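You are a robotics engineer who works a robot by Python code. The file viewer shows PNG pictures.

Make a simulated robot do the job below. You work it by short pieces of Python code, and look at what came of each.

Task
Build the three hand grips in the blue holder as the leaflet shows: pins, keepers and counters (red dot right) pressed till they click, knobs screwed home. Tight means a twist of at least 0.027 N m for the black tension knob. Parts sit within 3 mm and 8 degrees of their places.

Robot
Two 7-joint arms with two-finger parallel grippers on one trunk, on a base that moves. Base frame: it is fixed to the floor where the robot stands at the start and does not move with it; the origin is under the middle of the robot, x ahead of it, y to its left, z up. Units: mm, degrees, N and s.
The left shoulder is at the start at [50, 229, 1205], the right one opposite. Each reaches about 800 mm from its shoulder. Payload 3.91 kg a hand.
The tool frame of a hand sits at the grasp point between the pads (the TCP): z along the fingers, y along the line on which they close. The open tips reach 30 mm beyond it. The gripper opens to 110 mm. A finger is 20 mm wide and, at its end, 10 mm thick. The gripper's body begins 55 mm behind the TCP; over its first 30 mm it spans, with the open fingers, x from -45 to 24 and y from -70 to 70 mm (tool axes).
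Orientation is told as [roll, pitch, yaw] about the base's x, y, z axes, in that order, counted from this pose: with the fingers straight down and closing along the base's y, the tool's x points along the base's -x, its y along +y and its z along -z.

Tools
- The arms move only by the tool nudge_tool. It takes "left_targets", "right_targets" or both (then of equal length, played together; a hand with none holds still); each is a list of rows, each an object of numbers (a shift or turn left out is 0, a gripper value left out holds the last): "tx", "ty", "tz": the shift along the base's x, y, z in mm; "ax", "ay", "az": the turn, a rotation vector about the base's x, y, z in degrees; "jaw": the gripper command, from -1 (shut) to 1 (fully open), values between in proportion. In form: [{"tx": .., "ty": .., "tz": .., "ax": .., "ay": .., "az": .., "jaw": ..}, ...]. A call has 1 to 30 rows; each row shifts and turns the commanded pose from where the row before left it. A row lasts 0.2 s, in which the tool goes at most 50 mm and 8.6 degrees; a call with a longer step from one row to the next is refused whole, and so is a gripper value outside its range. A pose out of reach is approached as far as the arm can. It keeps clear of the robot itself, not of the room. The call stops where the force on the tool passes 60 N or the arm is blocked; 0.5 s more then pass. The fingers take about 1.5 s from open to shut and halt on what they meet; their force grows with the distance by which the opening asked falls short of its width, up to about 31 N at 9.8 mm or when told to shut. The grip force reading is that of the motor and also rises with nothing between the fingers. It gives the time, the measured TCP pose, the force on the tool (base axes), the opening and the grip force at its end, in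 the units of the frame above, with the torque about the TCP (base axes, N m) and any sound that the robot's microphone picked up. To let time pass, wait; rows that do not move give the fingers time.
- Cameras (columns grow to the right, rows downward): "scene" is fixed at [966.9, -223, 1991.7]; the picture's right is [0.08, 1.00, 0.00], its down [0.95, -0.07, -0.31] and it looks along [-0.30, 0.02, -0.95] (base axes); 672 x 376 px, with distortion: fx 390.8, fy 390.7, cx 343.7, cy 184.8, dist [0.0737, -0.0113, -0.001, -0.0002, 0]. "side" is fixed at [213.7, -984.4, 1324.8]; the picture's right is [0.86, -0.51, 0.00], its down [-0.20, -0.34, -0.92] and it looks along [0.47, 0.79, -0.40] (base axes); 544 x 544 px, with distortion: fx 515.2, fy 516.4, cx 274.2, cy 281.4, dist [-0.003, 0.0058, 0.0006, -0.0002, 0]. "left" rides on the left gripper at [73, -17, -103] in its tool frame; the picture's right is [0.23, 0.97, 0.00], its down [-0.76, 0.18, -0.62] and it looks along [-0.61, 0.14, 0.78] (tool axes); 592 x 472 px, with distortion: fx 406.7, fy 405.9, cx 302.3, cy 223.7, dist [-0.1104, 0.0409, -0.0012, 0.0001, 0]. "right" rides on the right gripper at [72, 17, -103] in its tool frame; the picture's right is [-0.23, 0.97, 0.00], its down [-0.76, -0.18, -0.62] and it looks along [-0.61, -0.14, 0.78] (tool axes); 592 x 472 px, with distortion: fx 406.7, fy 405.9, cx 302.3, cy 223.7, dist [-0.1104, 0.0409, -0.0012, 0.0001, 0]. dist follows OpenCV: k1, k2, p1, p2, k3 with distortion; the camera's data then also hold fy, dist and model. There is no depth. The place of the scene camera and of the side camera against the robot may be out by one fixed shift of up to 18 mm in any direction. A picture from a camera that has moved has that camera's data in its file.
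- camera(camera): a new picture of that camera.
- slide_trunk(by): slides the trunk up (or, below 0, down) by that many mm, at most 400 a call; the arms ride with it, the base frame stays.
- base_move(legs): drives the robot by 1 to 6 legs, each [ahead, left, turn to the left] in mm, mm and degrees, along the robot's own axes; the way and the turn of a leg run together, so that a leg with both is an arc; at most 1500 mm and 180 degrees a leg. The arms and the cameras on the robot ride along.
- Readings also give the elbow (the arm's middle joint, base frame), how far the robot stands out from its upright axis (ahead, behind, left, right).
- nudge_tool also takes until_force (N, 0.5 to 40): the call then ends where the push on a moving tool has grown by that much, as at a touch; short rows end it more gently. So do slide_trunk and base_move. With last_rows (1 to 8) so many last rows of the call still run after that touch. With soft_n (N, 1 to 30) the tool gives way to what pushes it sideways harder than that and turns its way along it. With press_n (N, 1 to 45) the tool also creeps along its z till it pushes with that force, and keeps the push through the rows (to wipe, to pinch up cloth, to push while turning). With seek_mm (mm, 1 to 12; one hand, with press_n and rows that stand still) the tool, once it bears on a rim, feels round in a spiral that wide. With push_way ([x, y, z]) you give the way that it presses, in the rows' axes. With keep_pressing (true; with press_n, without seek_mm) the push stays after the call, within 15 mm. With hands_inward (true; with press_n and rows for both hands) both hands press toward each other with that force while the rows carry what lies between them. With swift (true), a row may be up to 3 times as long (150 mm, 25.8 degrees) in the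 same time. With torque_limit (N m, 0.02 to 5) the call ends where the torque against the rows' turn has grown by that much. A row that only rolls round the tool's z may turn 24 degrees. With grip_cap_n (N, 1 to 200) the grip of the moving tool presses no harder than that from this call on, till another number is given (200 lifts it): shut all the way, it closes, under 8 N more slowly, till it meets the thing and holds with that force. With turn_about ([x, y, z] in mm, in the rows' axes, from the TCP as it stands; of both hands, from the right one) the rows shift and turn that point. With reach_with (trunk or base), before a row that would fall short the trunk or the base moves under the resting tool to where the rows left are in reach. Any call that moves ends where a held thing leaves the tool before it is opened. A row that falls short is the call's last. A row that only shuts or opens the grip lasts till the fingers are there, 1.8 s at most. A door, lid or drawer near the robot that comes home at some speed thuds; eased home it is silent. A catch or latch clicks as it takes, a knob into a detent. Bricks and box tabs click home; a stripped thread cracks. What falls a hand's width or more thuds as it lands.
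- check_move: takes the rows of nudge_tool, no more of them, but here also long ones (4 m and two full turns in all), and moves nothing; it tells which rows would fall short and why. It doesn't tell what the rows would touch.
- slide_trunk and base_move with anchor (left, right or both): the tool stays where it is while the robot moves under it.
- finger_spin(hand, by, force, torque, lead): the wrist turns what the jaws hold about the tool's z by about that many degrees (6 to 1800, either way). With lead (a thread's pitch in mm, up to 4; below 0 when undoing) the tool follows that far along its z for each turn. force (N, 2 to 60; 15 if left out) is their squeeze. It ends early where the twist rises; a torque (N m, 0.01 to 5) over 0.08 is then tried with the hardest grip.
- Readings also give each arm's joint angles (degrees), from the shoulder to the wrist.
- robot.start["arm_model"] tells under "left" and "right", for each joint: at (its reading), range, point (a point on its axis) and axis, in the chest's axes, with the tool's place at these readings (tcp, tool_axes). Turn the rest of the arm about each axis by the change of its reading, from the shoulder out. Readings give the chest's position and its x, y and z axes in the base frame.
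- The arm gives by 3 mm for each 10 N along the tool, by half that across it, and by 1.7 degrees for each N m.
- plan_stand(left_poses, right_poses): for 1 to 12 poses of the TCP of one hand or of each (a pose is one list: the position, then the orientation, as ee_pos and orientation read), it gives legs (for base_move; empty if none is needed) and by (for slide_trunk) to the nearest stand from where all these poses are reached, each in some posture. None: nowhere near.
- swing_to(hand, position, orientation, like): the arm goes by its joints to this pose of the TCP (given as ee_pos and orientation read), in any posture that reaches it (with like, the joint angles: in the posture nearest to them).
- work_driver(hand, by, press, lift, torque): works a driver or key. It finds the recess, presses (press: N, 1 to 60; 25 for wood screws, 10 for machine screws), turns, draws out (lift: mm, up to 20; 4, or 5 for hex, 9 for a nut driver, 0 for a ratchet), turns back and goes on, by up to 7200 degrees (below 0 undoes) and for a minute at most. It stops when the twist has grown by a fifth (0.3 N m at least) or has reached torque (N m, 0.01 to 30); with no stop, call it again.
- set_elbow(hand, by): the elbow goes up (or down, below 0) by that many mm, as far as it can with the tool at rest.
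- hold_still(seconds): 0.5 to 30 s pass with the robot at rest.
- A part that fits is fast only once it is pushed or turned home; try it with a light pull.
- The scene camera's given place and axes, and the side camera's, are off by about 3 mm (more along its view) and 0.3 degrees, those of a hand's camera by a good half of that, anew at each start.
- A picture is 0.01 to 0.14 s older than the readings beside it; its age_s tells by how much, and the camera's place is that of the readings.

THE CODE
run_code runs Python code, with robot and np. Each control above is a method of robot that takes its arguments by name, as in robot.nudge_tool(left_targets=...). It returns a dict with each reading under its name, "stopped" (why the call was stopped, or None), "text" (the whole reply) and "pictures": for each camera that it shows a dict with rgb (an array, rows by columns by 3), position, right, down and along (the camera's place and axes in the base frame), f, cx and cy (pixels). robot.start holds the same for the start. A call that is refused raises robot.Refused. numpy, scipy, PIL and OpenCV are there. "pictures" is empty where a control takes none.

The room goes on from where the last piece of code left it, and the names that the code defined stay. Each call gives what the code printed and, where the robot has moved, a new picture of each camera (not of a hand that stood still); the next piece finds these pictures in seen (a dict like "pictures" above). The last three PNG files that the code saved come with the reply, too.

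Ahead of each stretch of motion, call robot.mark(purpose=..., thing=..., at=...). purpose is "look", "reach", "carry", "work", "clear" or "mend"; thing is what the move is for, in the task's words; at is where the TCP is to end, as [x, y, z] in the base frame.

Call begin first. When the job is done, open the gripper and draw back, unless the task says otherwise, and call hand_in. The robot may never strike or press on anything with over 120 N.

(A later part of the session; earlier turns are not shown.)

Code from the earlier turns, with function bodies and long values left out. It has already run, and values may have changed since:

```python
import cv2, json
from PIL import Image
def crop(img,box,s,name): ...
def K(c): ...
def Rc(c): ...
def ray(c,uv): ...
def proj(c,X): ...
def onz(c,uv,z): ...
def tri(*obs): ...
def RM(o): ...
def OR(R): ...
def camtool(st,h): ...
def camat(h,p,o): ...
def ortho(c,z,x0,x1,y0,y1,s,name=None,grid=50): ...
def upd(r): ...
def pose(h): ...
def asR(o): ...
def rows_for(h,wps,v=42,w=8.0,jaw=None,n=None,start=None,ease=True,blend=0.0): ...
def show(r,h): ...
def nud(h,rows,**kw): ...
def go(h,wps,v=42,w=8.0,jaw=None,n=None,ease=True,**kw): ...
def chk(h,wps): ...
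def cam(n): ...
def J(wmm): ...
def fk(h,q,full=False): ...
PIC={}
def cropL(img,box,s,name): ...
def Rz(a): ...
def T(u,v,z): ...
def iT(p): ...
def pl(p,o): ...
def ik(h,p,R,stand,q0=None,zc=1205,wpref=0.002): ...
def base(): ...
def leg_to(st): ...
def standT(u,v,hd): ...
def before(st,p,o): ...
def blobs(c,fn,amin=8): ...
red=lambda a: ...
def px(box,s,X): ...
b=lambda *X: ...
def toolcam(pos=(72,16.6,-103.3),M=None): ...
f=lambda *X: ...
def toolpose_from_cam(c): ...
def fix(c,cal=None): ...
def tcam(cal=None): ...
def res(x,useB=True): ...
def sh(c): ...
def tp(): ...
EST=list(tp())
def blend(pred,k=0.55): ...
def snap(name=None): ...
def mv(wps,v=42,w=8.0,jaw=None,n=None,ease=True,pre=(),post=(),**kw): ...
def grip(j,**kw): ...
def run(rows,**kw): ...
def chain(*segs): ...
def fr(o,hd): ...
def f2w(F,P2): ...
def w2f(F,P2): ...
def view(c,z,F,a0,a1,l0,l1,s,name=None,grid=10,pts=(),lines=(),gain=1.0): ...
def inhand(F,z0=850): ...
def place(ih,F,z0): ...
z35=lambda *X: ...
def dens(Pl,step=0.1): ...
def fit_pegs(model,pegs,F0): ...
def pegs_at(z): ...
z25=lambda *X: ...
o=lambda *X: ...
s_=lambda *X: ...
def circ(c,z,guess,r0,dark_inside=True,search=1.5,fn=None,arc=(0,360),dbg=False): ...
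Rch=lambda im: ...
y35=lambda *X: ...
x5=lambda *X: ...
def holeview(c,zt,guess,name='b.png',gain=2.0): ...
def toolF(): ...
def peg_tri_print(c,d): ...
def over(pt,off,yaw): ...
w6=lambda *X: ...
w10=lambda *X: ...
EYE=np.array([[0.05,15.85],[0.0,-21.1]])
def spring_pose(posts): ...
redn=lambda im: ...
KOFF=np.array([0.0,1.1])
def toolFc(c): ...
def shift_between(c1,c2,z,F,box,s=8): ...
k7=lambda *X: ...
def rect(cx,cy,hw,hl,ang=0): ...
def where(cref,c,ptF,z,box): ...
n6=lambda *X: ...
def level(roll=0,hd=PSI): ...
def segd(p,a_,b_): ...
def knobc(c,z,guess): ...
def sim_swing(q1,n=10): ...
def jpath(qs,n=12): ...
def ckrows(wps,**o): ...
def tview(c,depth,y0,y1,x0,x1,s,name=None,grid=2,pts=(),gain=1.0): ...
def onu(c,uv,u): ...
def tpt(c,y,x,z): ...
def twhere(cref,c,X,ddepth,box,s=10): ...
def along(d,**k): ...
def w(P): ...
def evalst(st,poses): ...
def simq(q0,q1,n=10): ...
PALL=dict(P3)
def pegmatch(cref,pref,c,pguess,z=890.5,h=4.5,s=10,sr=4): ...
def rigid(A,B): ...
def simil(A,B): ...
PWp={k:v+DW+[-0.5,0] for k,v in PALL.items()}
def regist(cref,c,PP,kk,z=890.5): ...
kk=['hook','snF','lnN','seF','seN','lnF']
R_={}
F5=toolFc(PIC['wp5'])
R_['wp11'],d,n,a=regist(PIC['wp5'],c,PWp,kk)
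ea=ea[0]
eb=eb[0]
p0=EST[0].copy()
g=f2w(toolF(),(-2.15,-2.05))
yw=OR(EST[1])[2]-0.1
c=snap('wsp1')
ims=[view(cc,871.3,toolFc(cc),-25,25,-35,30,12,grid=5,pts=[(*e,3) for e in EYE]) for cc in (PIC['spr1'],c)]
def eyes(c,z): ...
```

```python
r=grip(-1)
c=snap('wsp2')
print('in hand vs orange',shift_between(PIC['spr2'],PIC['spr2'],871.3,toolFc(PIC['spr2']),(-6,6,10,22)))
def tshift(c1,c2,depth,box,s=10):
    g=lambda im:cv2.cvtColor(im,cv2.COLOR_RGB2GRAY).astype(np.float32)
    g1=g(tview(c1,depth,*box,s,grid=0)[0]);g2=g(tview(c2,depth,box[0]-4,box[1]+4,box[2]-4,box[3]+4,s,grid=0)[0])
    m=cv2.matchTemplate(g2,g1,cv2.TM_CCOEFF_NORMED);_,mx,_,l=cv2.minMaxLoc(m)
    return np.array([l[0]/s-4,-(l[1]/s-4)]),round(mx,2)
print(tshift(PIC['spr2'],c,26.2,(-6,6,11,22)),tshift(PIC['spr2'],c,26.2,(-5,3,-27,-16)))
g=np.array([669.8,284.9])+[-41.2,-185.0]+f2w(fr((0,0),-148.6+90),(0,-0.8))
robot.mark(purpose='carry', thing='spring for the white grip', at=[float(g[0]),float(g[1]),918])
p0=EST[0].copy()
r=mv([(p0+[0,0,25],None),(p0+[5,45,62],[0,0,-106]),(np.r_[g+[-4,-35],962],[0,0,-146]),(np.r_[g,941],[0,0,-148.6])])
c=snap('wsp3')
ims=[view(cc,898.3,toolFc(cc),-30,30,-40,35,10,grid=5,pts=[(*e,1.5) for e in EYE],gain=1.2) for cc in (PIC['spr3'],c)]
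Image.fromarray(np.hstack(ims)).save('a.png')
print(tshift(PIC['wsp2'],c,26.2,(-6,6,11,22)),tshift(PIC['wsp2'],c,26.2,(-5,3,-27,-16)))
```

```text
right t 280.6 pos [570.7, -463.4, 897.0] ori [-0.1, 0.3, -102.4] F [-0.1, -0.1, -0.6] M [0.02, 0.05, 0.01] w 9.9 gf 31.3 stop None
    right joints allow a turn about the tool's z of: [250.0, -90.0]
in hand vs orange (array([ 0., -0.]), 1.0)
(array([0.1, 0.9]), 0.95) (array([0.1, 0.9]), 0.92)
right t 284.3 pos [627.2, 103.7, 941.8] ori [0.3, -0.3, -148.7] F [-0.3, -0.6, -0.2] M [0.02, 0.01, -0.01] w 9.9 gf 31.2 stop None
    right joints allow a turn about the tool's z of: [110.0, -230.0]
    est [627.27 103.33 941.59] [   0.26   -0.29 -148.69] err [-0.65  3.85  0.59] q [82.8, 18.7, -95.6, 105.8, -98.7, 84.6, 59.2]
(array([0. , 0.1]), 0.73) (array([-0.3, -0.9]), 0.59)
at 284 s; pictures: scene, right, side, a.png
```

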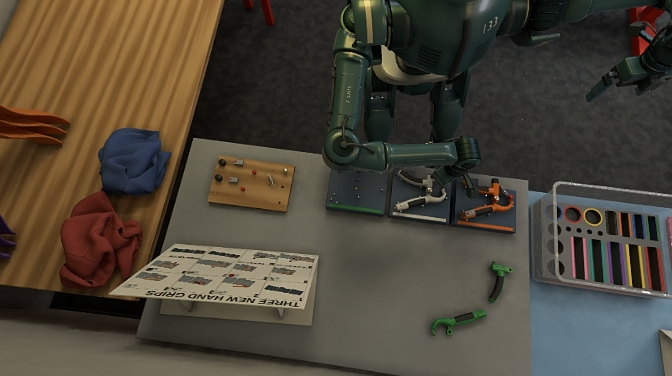

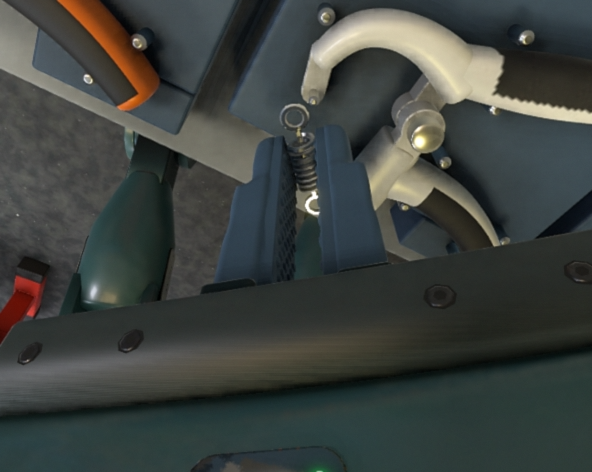

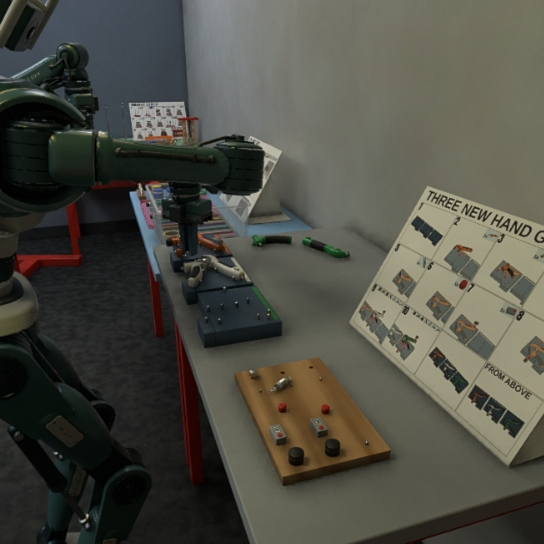

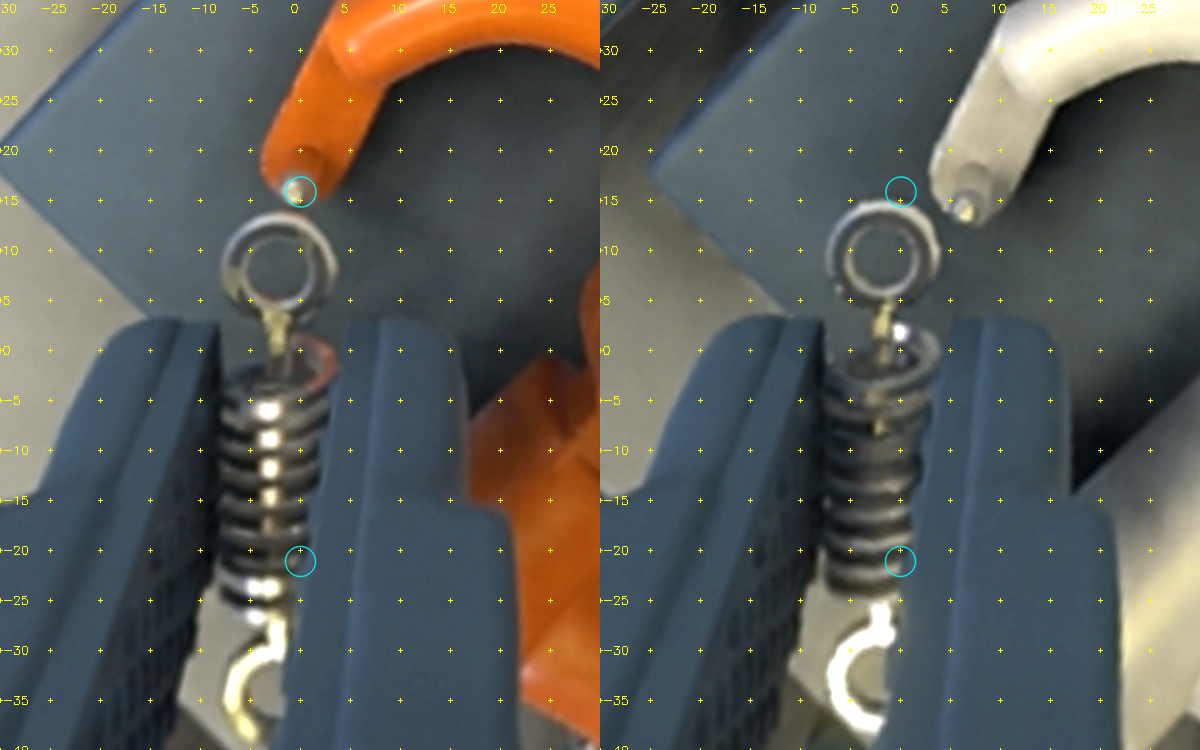

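```python
def regist2(cref,Pref,c,D,kk,z=890.5,thr=0.8,sr=6,verbose=False):
    """place picture c (holder shifted by about D) into the frame of cref; returns picture moved into cref's frame"""
    B=[pegmatch(cref,Pref[k],c,Pref[k]+D,h=4,z=z,sr=sr) for k in kk]
    if verbose: print([(k,np.round(b[0]-Pref[k],1),b[1]) for k,b in zip(kk,B)])
    ok=[i for i,b in enumerate(B) if b[1]>thr]
    med=np.median([B[i][0]-Pref[kk[i]] for i in ok],axis=0);ok=[i for i in ok if np.linalg.norm(B[i][0]-Pref[kk[i]]-med)<1.5]
    A=np.array([Pref[kk[i]] for i in ok]);Bq=np.array([B[i][0] for i in ok])
    s=simil(A,Bq);cp=c['position'];H=cp[2]-z
    xy=(A-(Bq-cp[:2])/s[0]).mean(0);d=np.r_[xy,z+H/s[0]]-cp
    c2=dict(c);c2['position']=cp+d;c2['tp']=(c['tp'][0]+d,c['tp'][1])
    print('  reg',np.round(d,2),[kk[i] for i in ok],'rot',round(s[1],2),'res',np.round(np.abs(s[2]).max(),2))
    return c2
KK=['hook','snF','snN','lnN','lnF','seF','seN']
o4=regist2(PIC['spr3'],PALL,PIC['spr4'],np.zeros(2),KK,verbose=True)
w3=regist2(PIC['spr3'],PALL,PIC['wsp3'],np.array([-40.,-186]),KK,verbose=True)
F3=toolFc(PIC['spr3'])
print('orange placed',o4['tp'][0],w2f(F3,o4['tp'][0]),'white now',w3['tp'][0],w2f(F3,w3['tp'][0]))
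ims=[view(cc,898.3,F3,-20,60,-50,45,7,grid=5,gain=1.1) for cc in (PIC['spr3'],w3)]
Image.fromarray(np.hstack(ims)).save('a.png')
ims=[view(cc,891.7,toolFc(cc),-15,15,-30,25,14,grid=5,gain=1.3) for cc in (PIC['spr4'],)]
Image.fromarray(np.hstack(ims)).save('b.png')
```

```text
[('hook', array([0.3, 0.1]), 0.94), ('snF', array([ 0.2, -0.2]), 0.97), ('snN', array([-0.6, -0.2]), 0.75), ('lnN', array([-0.3, -0.2]), 0.86), ('lnF', array([0.4, 0. ]), 0.98), ('seF', array([1.9, 5.3]), 0.3), ('seN', array([-6.,  4.]), 0.19)]
  reg [-0.27 -0.17 -0.46] ['hook', 'snF', 'lnN', 'lnF'] rot -0.06 res 0.42
[('hook', array([ -40.9, -186.1]), 0.94), ('snF', array([ -41. , -186.4]), 0.73), ('snN', array([ -41.1, -187.5]), 0.72), ('lnN', array([ -40.7, -186.3]), 0.83), ('lnF', array([ -40.7, -186.2]), 0.98), ('seF', array([ -40.8, -186.2]), 0.84), ('seN', array([ -39.7, -185.2]), 0.78)]
  reg [ 40.74 186.13  -0.13] ['hook', 'lnN', 'lnF', 'seF'] rot 0.04 res 0.12
orange placed [669.58 284.74 917.33] [-1.62  0.13] white now [668.01 289.46 941.46] [-6.46  1.24]
at 284 s; pictures: a.png, b.png
```

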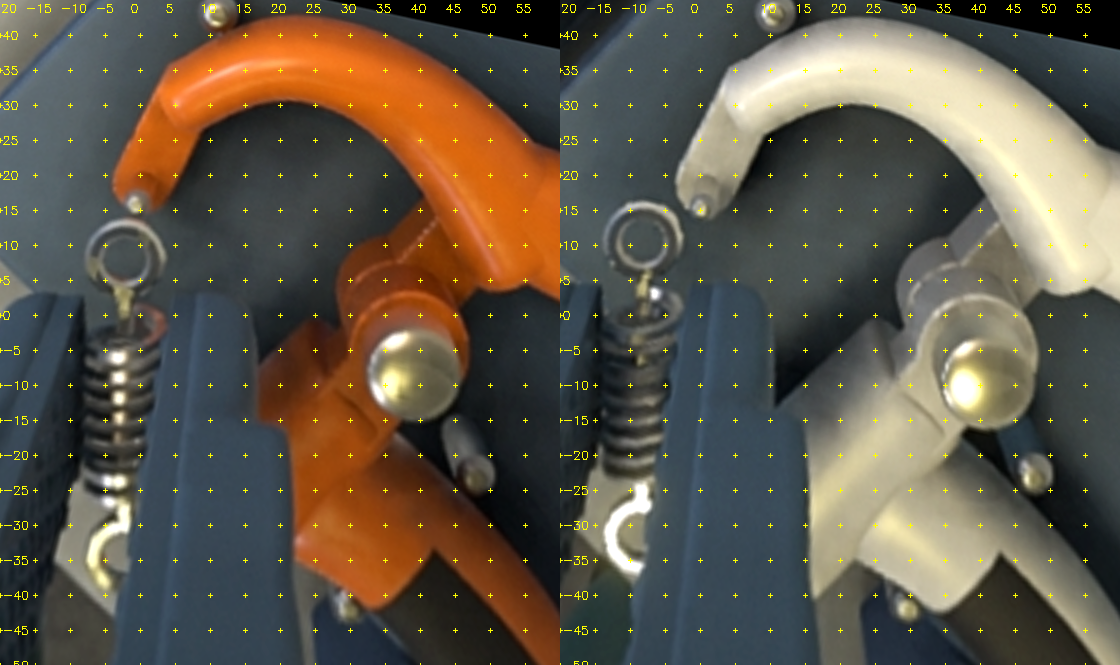

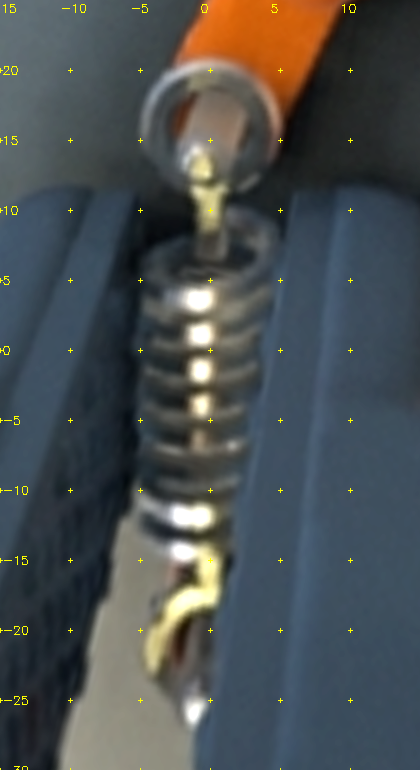

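```python
TG=np.array([-0.6,-1.2])
d=f2w(fr((0,0),F3[2]),TG-w2f(F3,w3['tp'][0]))
r=mv([(EST[0]+[d[0],d[1],-12.5],[0,0,-149.1])],v=8)
c=snap('wsp4');w4=regist2(PIC['spr3'],PALL,c,np.array([-40.7,-186.1]),KK,thr=0.7);print(w4['tp'][0],w2f(F3,w4['tp'][0]))
zz=c['tp'][0][2]-w4['tp'][0][2]
ims=[view(c,z,toolFc(c),-15,15,-30,25,14,grid=5,pts=[(0.15,16.75,1.5),(0.1,-20.2,1.5)],gain=1.3) for z in (898.3+zz,c['tp'][0][2]-26.6)]
Image.fromarray(np.hstack(ims)).save('b.png')
```

```text
right t 285.3 pos [626.6, 95.0, 928.9] ori [-0.1, 0.1, -149.1] F [0.3, 1.1, -0.4] M [0.01, 0.0, 0.01] w 9.9 gf 31.2 stop None
    right joints allow a turn about the tool's z of: [120.0, -230.0]
    est [627.66  95.87 928.93] [  -0.09    0.04 -149.08] err [-0.58 -1.19 -0.16] q [81.5, 20.6, -96.6, 106.6, -100.6, 82.9, 59.0]
  reg [ 40.45 184.34  -1.52] ['hook', 'snF', 'snN', 'lnN', 'lnF'] rot 0.46 res 0.66
[668.11 280.21 927.42] [ 1.49 -3.49]
at 285 s; pictures: scene, right, side, b.png
```

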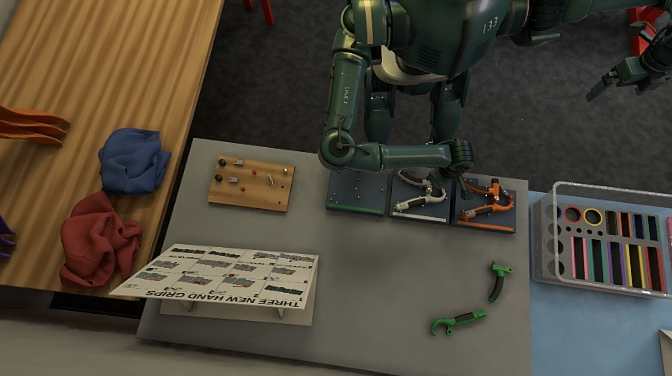

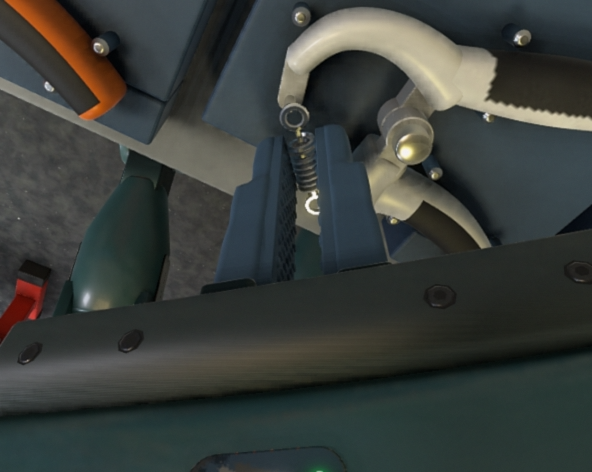

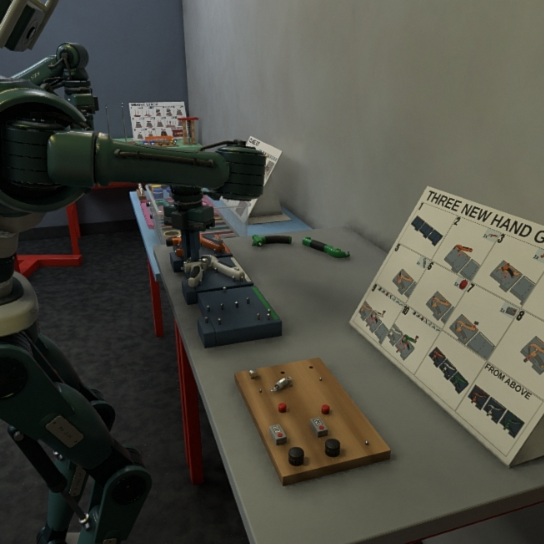

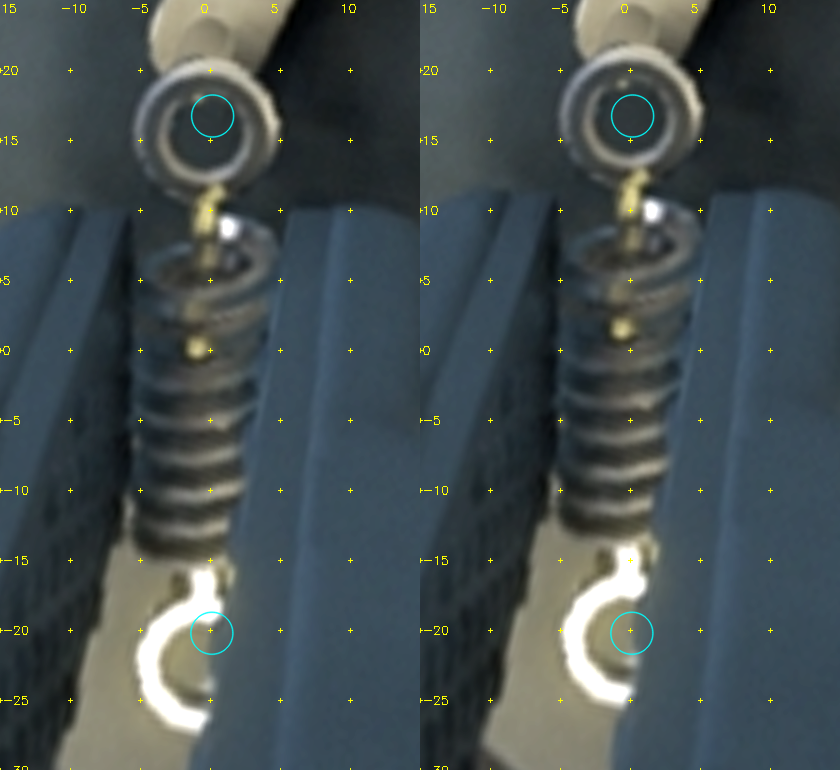

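```python
d=f2w(fr((0,0),F3[2]),(-1.8,2.4))
r=run([dict(tx=float(d[0]),ty=float(d[1]))])
c=snap('wsp5');w5=regist2(PIC['spr3'],PALL,c,np.array([-40.7,-186.1]),KK,thr=0.7,verbose=True);print(w5['tp'][0],w2f(F3,w5['tp'][0]))
zz=c['tp'][0][2]-w5['tp'][0][2]
ims=[view(c,z,toolFc(c),-15,15,-30,30,14,grid=5,pts=[(0.15,16.75,1.5),(0.1,-20.2,1.5)],gain=1.3) for z in (898.3+zz,c['tp'][0][2]-26.6)]
Image.fromarray(np.hstack(ims)).save('b.png')
```

```text
right t 285.9 pos [628.1, 97.8, 929.5] ori [-0.1, 0.0, -149.1] F [-1.0, -0.6, -0.3] M [0.01, -0.01, -0.03] w 9.9 gf 31.2 stop None
    right joints allow a turn about the tool's z of: [120.0, -230.0]
    est [628.9   97.88 929.36] [  -0.13    0.   -149.1 ] err [ 0.13 -0.78  0.43] q [81.5, 20.0, -96.5, 106.0, -100.3, 83.1, 58.9]
[('hook', array([ -40.3, -185.5]), 0.9), ('snF', array([ -40.4, -185.8]), 0.73), ('snN', array([ -40.9, -187. ]), 0.82), ('lnN', array([ -40.3, -185.9]), 0.81), ('lnF', array([ -40.2, -185.7]), 0.98), ('seF', array([ -46.7, -190.7]), 0.32), ('seN', array([ -39.4, -182.4]), 0.29)]
  reg [ 40.11 185.5   -1.01] ['hook', 'snF', 'snN', 'lnN', 'lnF'] rot 0.41 res 0.67
[669.01 283.37 928.36] [-0.75 -1.08]
at 286 s; pictures: scene, right, side, b.png
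```

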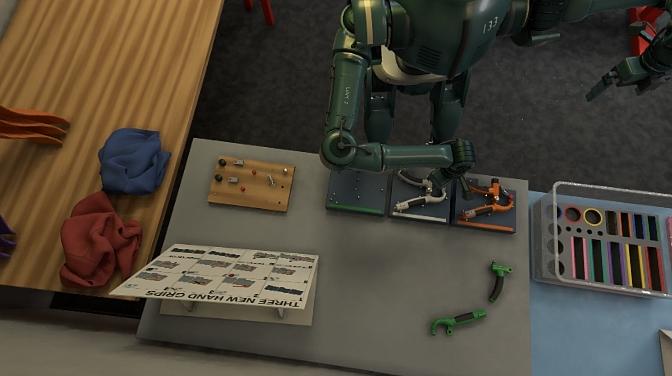

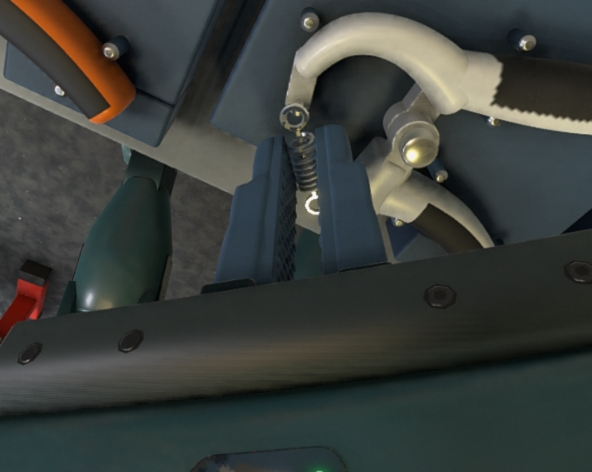

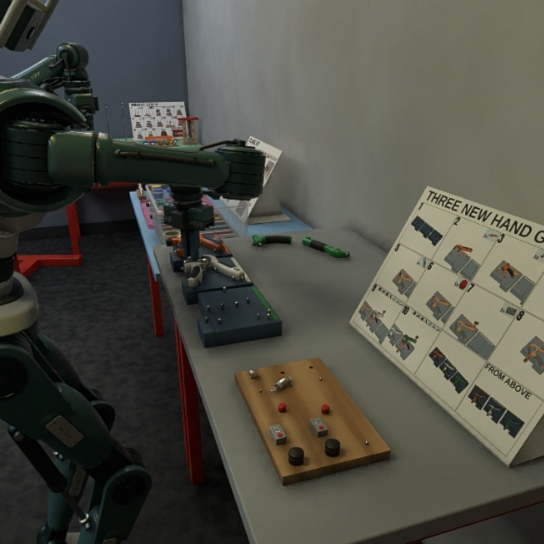

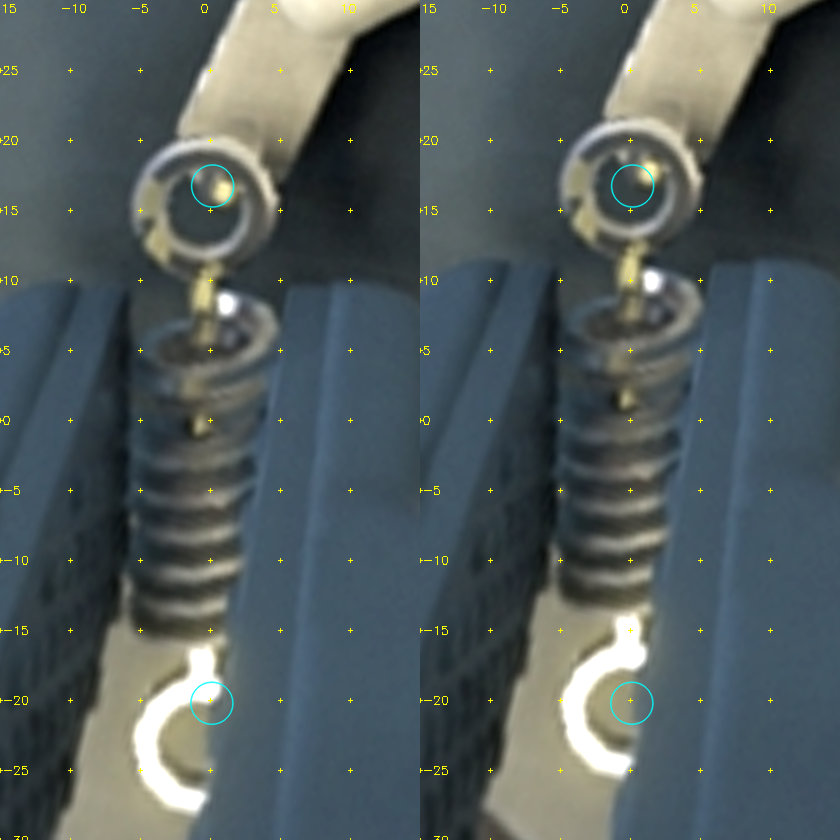

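```python
d=f2w(fr((0,0),F3[2]),(0.3,0.1))
r=run([dict(tx=float(d[0]),ty=float(d[1]),tz=-1.5)]+[dict(tz=-1.5)]*9,until_force=3)
c=snap('wsp6');w6=regist2(PIC['spr3'],PALL,c,np.array([-40.7,-186.1]),KK,thr=0.7);print(w6['tp'][0],w2f(F3,w6['tp'][0]))
ims=[view(cc,cc['tp'][0][2]-26.3,toolFc(cc),-15,15,-30,30,14,grid=5,gain=1.3) for cc in (PIC['spr4'],c)]
Image.fromarray(np.hstack(ims)).save('b.png')
```

```text
right t 288.3 pos [628.5, 96.5, 919.6] ori [-0.1, 0.1, -149.1] F [-0.2, 0.3, 2.2] M [0.01, -0.04, 0.02] w 9.9 gf 30.7 stop stopped in row 9 (right hand): the force on the tool changed by as much as was asked; the commanded pose now lies on the row's line, as far along as the tool got
    right joints allow a turn about the tool's z of: [130.0, -230.0] | stopped in row 9 (right hand): the force on the tool changed by as much as was asked; the commanded pose now lies on the row's line, as far along as the tool got
    est [628.84  96.14 918.95] [  -0.14    0.11 -149.14] err [-0.3  -1.53  4.59] q [80.5, 19.9, -97.3, 105.4, -101.6, 82.2, 58.7]
  reg [ 40.77 186.51  -0.81] ['hook', 'snF', 'lnF'] rot 0.05 res 0.1
[669.61 282.65 918.14] [ 0.18 -0.94]
at 288 s; pictures: scene, right, side, b.png
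```

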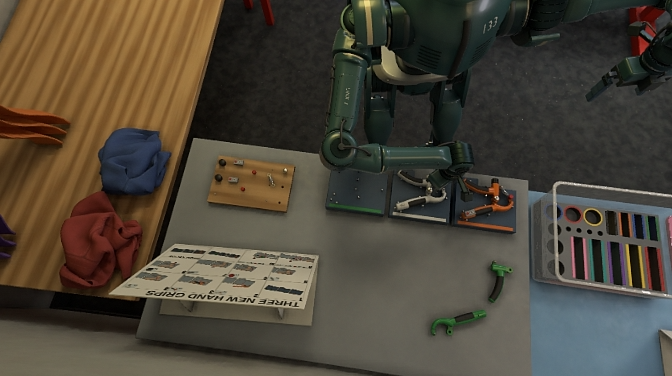

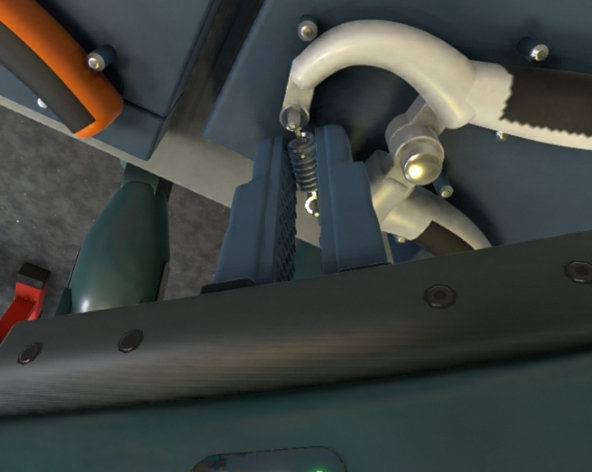

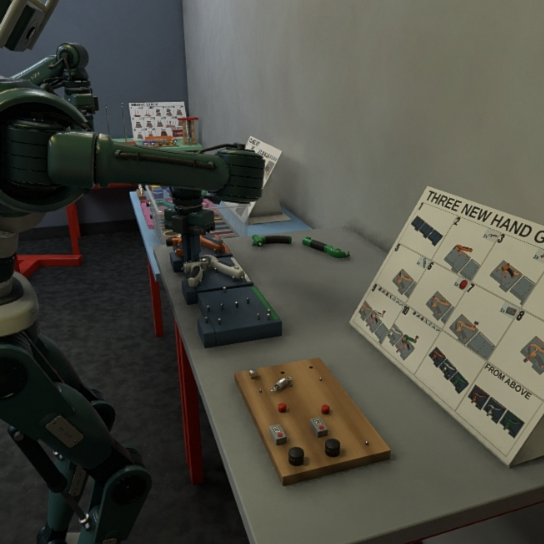

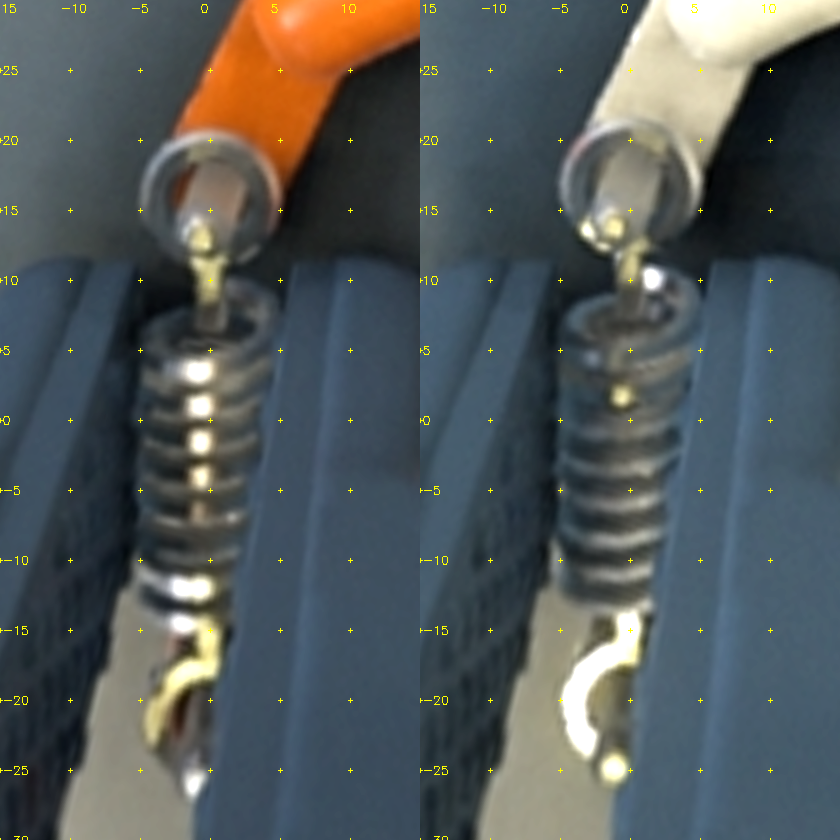

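```python
robot.mark(purpose='clear', thing='spring for the white grip', at=[629,96,955])
r=grip(J(14.5));c=snap('wsp7')
g=over([588.8,-493.0],KOFF,-157)
robot.mark(purpose='reach', thing='red keeper for the white grip', at=[float(g[0]),float(g[1]),899])
p0=EST[0].copy()
r=mv([(p0+[0,0,24],None,J(14.5)),(p0+[-3,-40,40],[0,0,-150],J(14.5)),(np.r_[g+[3,45],955],[0,0,-156],J(26)),(np.r_[g,927],[0,0,-157],J(26))])
c=snap('wk0')
ims=[view(cc,874.4,toolFc(cc),-22,22,-20,22,14,grid=5,pts=[(*KOFF,5.5)]) for cc in (PIC['kp0'],c)]
Image.fromarray(np.hstack(ims)).save('a.png')
print(tshift(PIC['kp0'],PIC['kp0'],53,(-8,8,-8,8)),where(PIC['kp0'],c,(0,0),874.4,(-8,8,-8,8)) if False else '')
def keepc(c,z=874.4,guess=None):
    F=toolFc(c);g=f2w(F,KOFF) if guess is None else guess
    h=circ(c,z,g,5.7,dark_inside=False,fn=redn,arc=(F[2]+170,F[2]+370),search=3.0);return w2f(F,h[0]),h[1],h[2]
print(keepc(PIC['kp0']),keepc(c),keepc(PIC['kp1']))
```

```text
right t 289.1 pos [627.6, 95.9, 918.3] ori [-0.1, 0.1, -149.1] F [0.3, -0.4, -0.7] M [0.01, 0.0, 0.04] w 15.2 gf 0.0 stop None
    right joints allow a turn about the tool's z of: [130.0, -230.0]
right t 292.8 pos [588.7, -491.1, 926.1] ori [0.0, 0.1, -156.7] F [0.1, -0.3, 0.1] M [-0.01, -0.01, -0.02] w 25.8 gf 0.1 stop None
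    right joints allow a turn about the tool's z of: [200.0, -140.0]
    est [ 588.11 -492.62  926.81] [  -0.01    0.03 -156.87] err [ 0.33  0.81 -0.19] q [77.8, 97.3, -94.9, 88.2, -87.8, 73.0, -30.0]
(array([ 0., -0.]), 1.0) 
(array([0.27, 0.33]), np.float64(5.849401807734806), 0.04386773986086734) (array([1.85, 0.2 ]), np.float64(5.832932577688138), 0.03638144967494972) (array([0.37, 2.13]), np.float64(5.808731175786576), 0.04728925845552512)
at 293 s; pictures: scene, right, side, a.png
```

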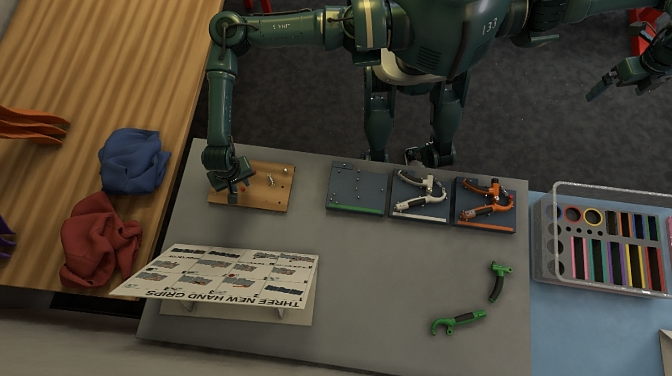

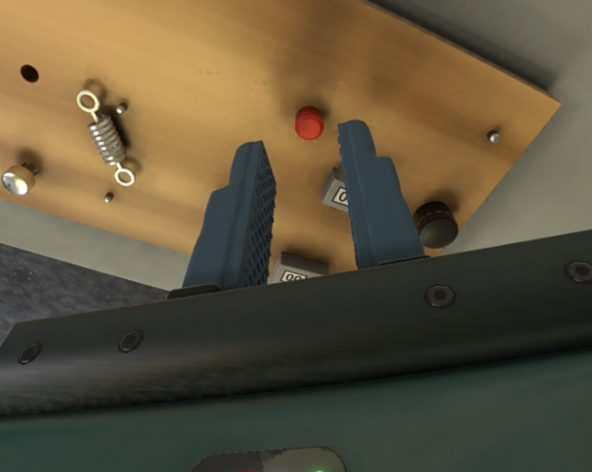

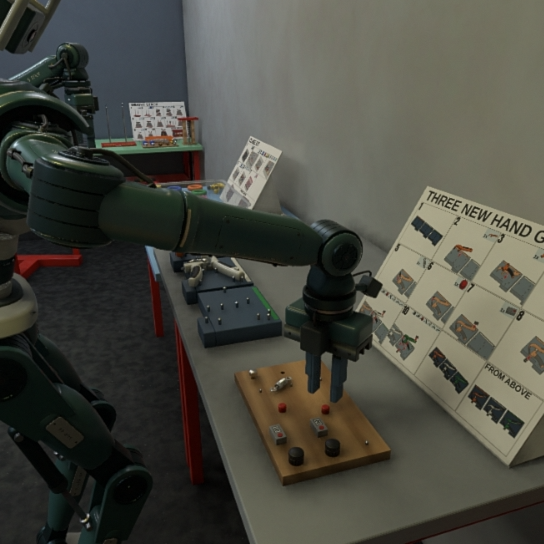

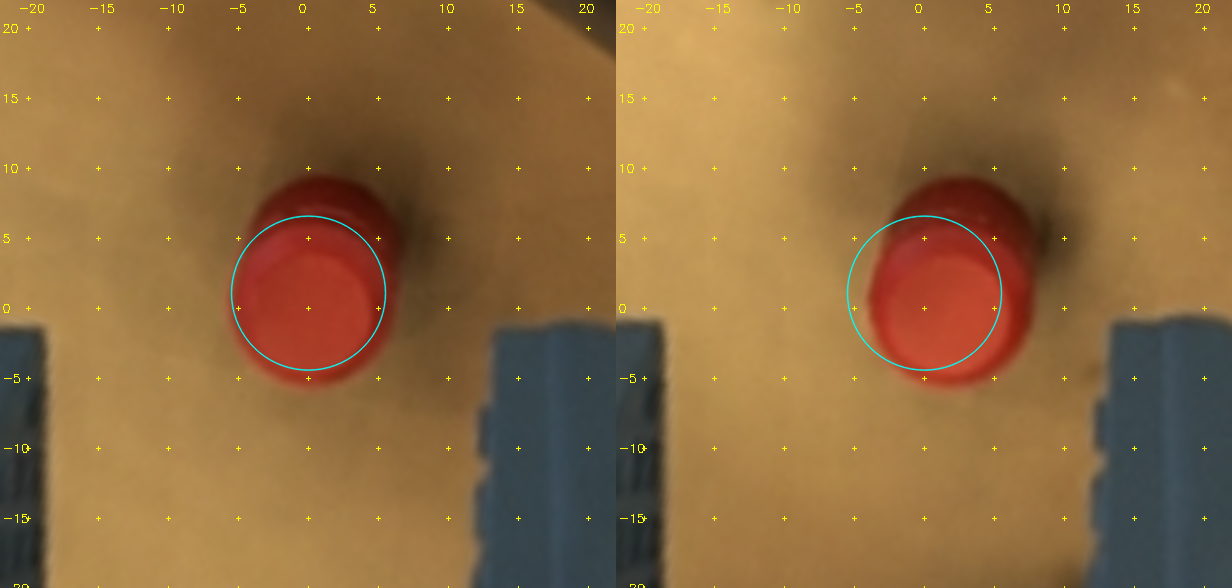

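```python
g=f2w(toolF(),(1.6,-0.5))
r=mv([(np.r_[g,912],[0,0,-157]),(np.r_[g,898.7],[0,0,-157])],v=12,jaw=J(22))
c=snap('wk1');k1=keepc(c);print(k1)
if abs(k1[0][0])<1.3 and abs(k1[0][1]-1)<2.5:
    r=grip(-1);c=snap('wk2');print(tshift(PIC['kp2'],c,24,(-4,3,-6,9)))
ims=[view(cc,874.4,toolFc(cc),-22,22,-20,22,14,grid=5,pts=[(*KOFF,5.5)]) for cc in (PIC['kp2'],c)]
Image.fromarray(np.hstack(ims)).save('a.png')
```

```text
right t 294.0 pos [587.3, -493.0, 897.2] ori [0.1, 0.0, -157.3] F [0.0, -0.2, -0.5] M [0.01, -0.03, 0.0] w 21.9 gf 0.0 stop None
    right joints allow a turn about the tool's z of: [200.0, -140.0]
    est [ 588.04 -493.81  898.16] [   0.02   -0.01 -157.18] err [-0.24  0.47 -0.54] q [75.0, 95.4, -97.5, 86.0, -86.9, 67.6, -30.1]
(array([0.43, 0.8 ]), np.float64(5.781913774439285), 0.03021919555026109)
right t 294.8 pos [586.9, -495.1, 898.9] ori [0.1, 0.0, -157.3] F [0.6, -1.0, 0.1] M [-0.04, 0.0, -0.02] w 11.0 gf 30.8 stop None
    right joints allow a turn about the tool's z of: [200.0, -140.0]
(array([ 0.1, -0.9]), 0.97)
at 295 s; pictures: scene, right, side, a.png
```

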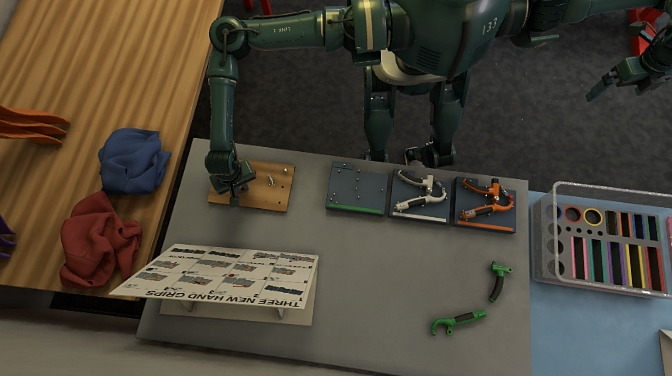

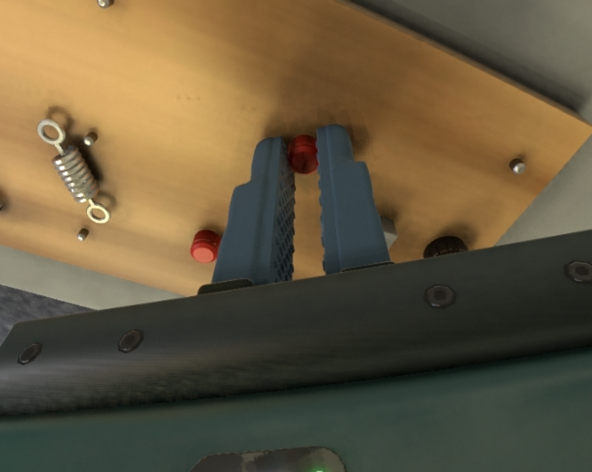

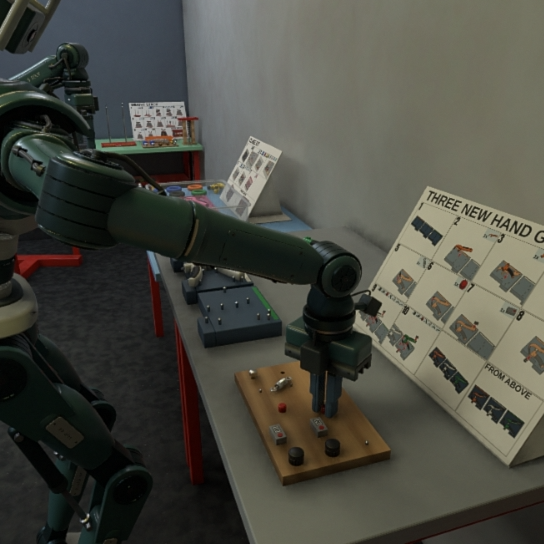

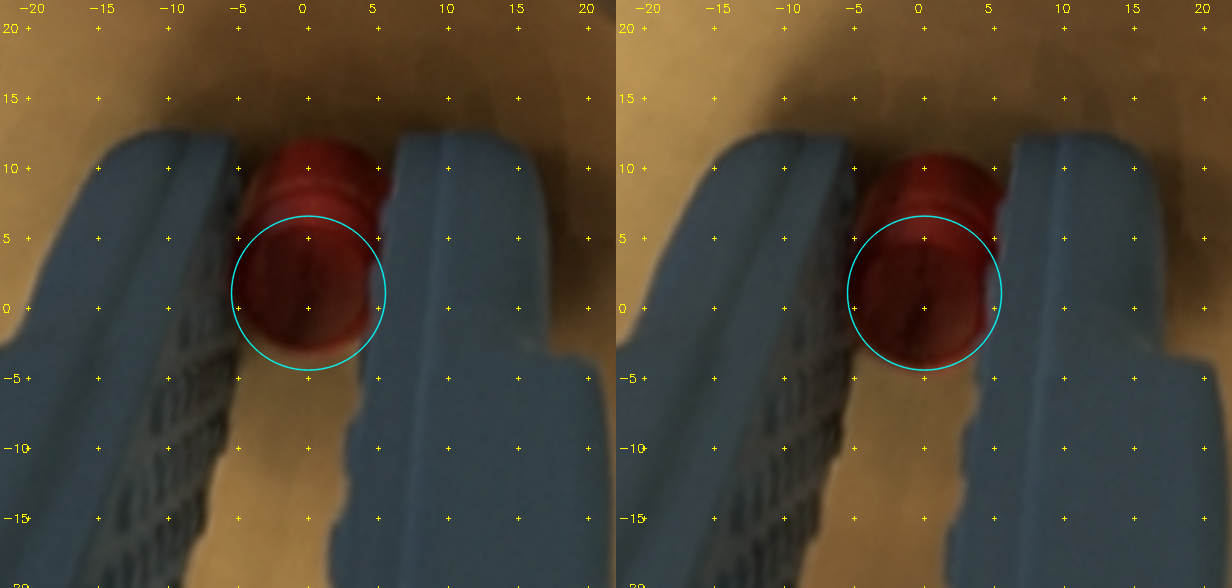

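```python
KO=np.array([0.1,0.1])
g=over([642.7,104.0],KO,-157)
robot.mark(purpose='carry', thing='red keeper for the white grip', at=[float(g[0]),float(g[1]),924.5])
p0=EST[0].copy()
r=mv([(p0+[0,0,25],None),(p0+[3,45,60],[0,0,-157]),(np.r_[g+[-4,-35],960],[0,0,-157]),(np.r_[g,946],[0,0,-157])],post=[{}])
c=snap('wk3')
ims=[view(cc,898.3,toolFc(cc),-20,20,-20,25,14,grid=5,pts=[(*o,1.5)],gain=1.2) for cc,o in ((PIC['kp3'],KOFF),(c,KO))]
Image.fromarray(np.hstack(ims)).save('a.png')
o4=regist2(PIC['kp3'],PALL,PIC['kp4'],np.zeros(2),KK);o5=regist2(PIC['kp3'],PALL,PIC['kp5'],np.zeros(2),KK)
w3=regist2(PIC['kp3'],PALL,c,np.array([-40.7,-186.1]),KK,thr=0.7)
F3=toolFc(PIC['kp3']);print([(w2f(F3,x['tp'][0]),x['tp'][0][2]) for x in (o4,o5,w3)])
```

```text
right t 298.7 pos [643.2, 106.1, 945.4] ori [0.1, 0.1, -156.9] F [0.0, 0.5, -0.6] M [-0.01, 0.0, -0.02] w 11.0 gf 31.1 stop None
    right joints allow a turn about the tool's z of: [110.0, -230.0]
    est [643.22 105.54 945.85] [   0.05    0.07 -156.95] err [ 0.65  1.48 -0.15] q [82.9, 18.3, -94.2, 102.6, -98.3, 85.3, 64.6]
  reg [-0.19 -0.24 -1.73] ['hook', 'snF', 'snN', 'lnN', 'lnF'] rot -0.37 res 0.69
  reg [ 0.29  0.1  -1.81] ['hook', 'snF', 'lnF'] rot -0.22 res 0.09
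  reg [ 42.07 186.07  -2.12] ['hook', 'snN', 'lnN', 'lnF', 'seF'] rot -0.2 res 0.82
[(array([-0.24,  0.41]), np.float64(929.5211964112178)), (array([ 0.05, -0.5 ]), np.float64(922.5671135992928)), (array([1.62, 1.61]), np.float64(943.7310871355943))]
at 299 s; pictures: scene, right, side, a.png
```

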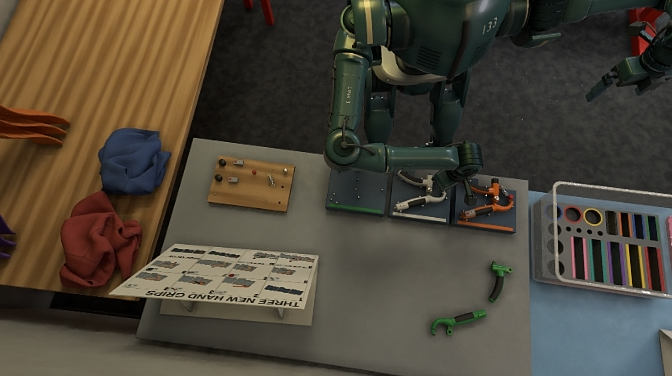

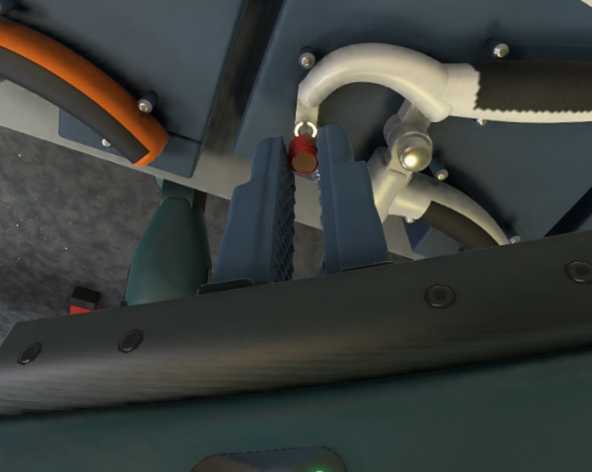

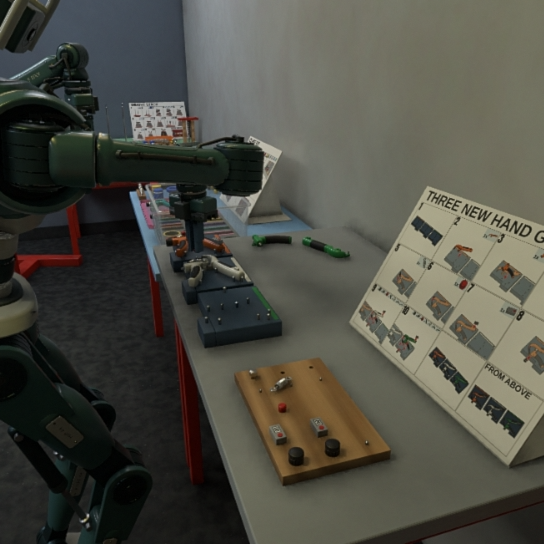

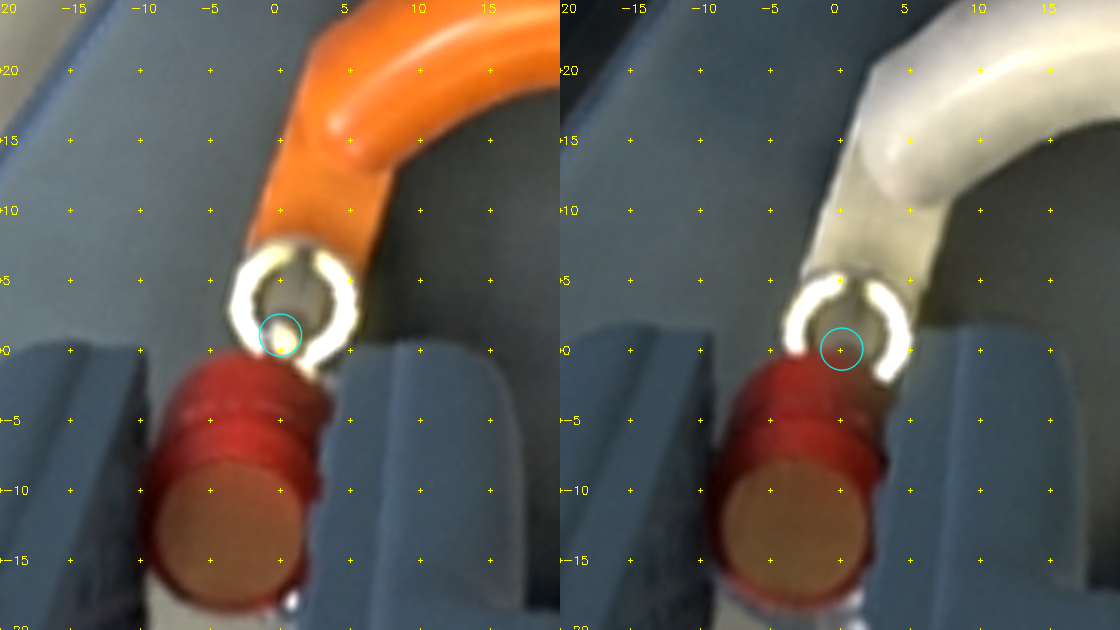

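```python
ims=[view(cc,890,F3,-15,20,-8,30,16,grid=5,gain=1.1) for cc in (PIC['kp3'],w3)]
Image.fromarray(np.hstack(ims)).save('a.png')
print('eye',shift_between(PIC['kp3'],w3,890,F3,(-6,6,-1,6),s=10))
# white hook's post from the spring pictures, carried over by the pegs
PWk={k:v+[-40.7,-186.1] for k,v in PALL.items()}
cs=PIC['wsp3'];post_s=f2w(toolFc(cs),(6.4,14.2))
k3s=regist2(cs,PWk,PIC['wk3'],np.zeros(2),KK,thr=0.75);print('post in the tool frame now',w2f(toolFc(k3s),post_s),k3s['tp'][0][2])
cs=PIC['spr3'];post_o=f2w(toolFc(cs),(-0.7,16.1))
for k in ('kp3','kp4','kp5'):
    k3o=regist2(cs,PALL,PIC[k],np.zeros(2),KK,thr=0.75);print(k,'orange post in the tool frame',w2f(toolFc(k3o),post_o),k3o['tp'][0][2])
```

```text
eye (array([1.3, 0.1]), 0.93)
  reg [ 1.06  0.17 -0.3 ] ['hook', 'snF', 'lnN', 'lnF', 'seF'] rot -0.14 res 0.71
post in the tool frame now [-0.18 -1.61] 945.5522110034293
  reg [-0.42  0.31  1.5 ] ['hook', 'snF', 'snN', 'lnN', 'lnF', 'seF'] rot 0.23 res 0.44
kp3 orange post in the tool frame [0.84 0.67] 949.6918264093418
  reg [-0.98 -0.23 -0.87] ['hook', 'snF', 'snN', 'lnF'] rot 0.06 res 0.36
kp4 orange post in the tool frame [0.95 0.73] 930.3838927377034
  reg [-0.29  0.22 -0.82] ['hook', 'snF', 'lnF'] rot 0.11 res 0.07
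kp5 orange post in the tool frame [0.68 1.39] 923.5563657508657
at 299 s; pictures: a.png
```

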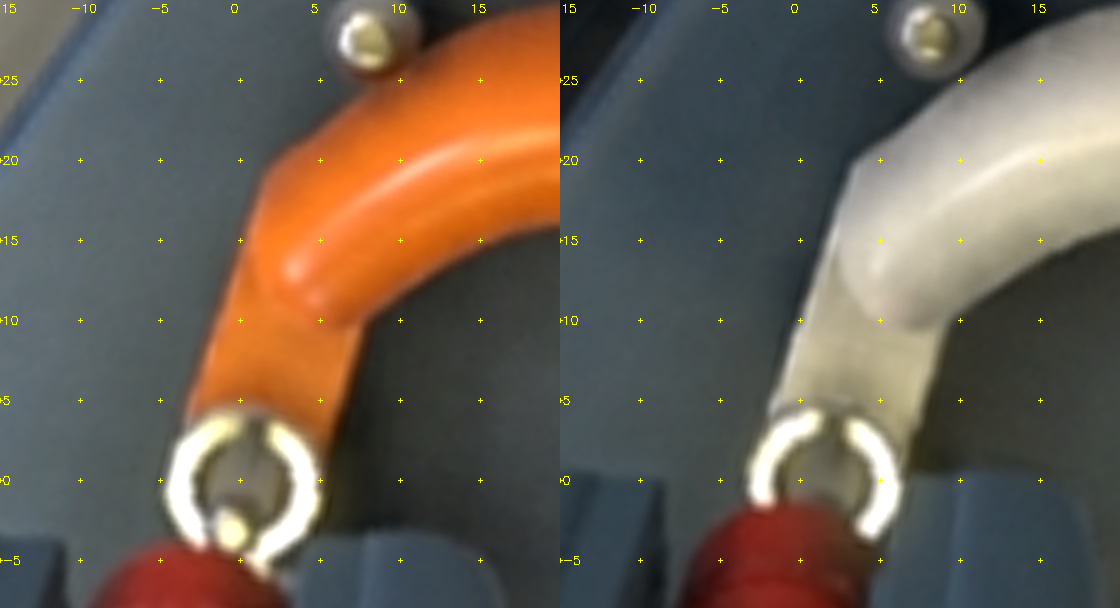

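```python
d=f2w(fr((0,0),F3[2]),(-0.6,-0.9))
r=run([dict(tx=float(d[0]),ty=float(d[1]),tz=-5),dict(tz=-4),dict(tz=-2)])
c=snap('wk4');w4=regist2(PIC['wk3'],PWk,c,np.zeros(2),KK,thr=0.85)
print('moved by',w2f(toolFc(PIC['wk3']),w4['tp'][0]),w4['tp'][0][2])
```

```text
right t 299.7 pos [642.6, 105.4, 934.2] ori [0.1, 0.1, -156.9] F [-0.2, -0.8, 0.1] M [0.0, -0.02, 0.01] w 11.0 gf 31.3 stop None
    right joints allow a turn about the tool's z of: [110.0, -230.0]
    est [642.49 105.48 934.42] [   0.07    0.11 -156.93] err [ 0.34 -0.26 -0.43] q [82.4, 18.2, -95.9, 102.5, -99.2, 83.5, 64.8]
  reg [-1.03 -0.22 -0.22] ['hook', 'snF', 'snN', 'lnN', 'lnF'] rot 0.12 res 0.28
moved by [-0.44 -1.72] 934.2024348901663
at 300 s; pictures: scene, right, side
```

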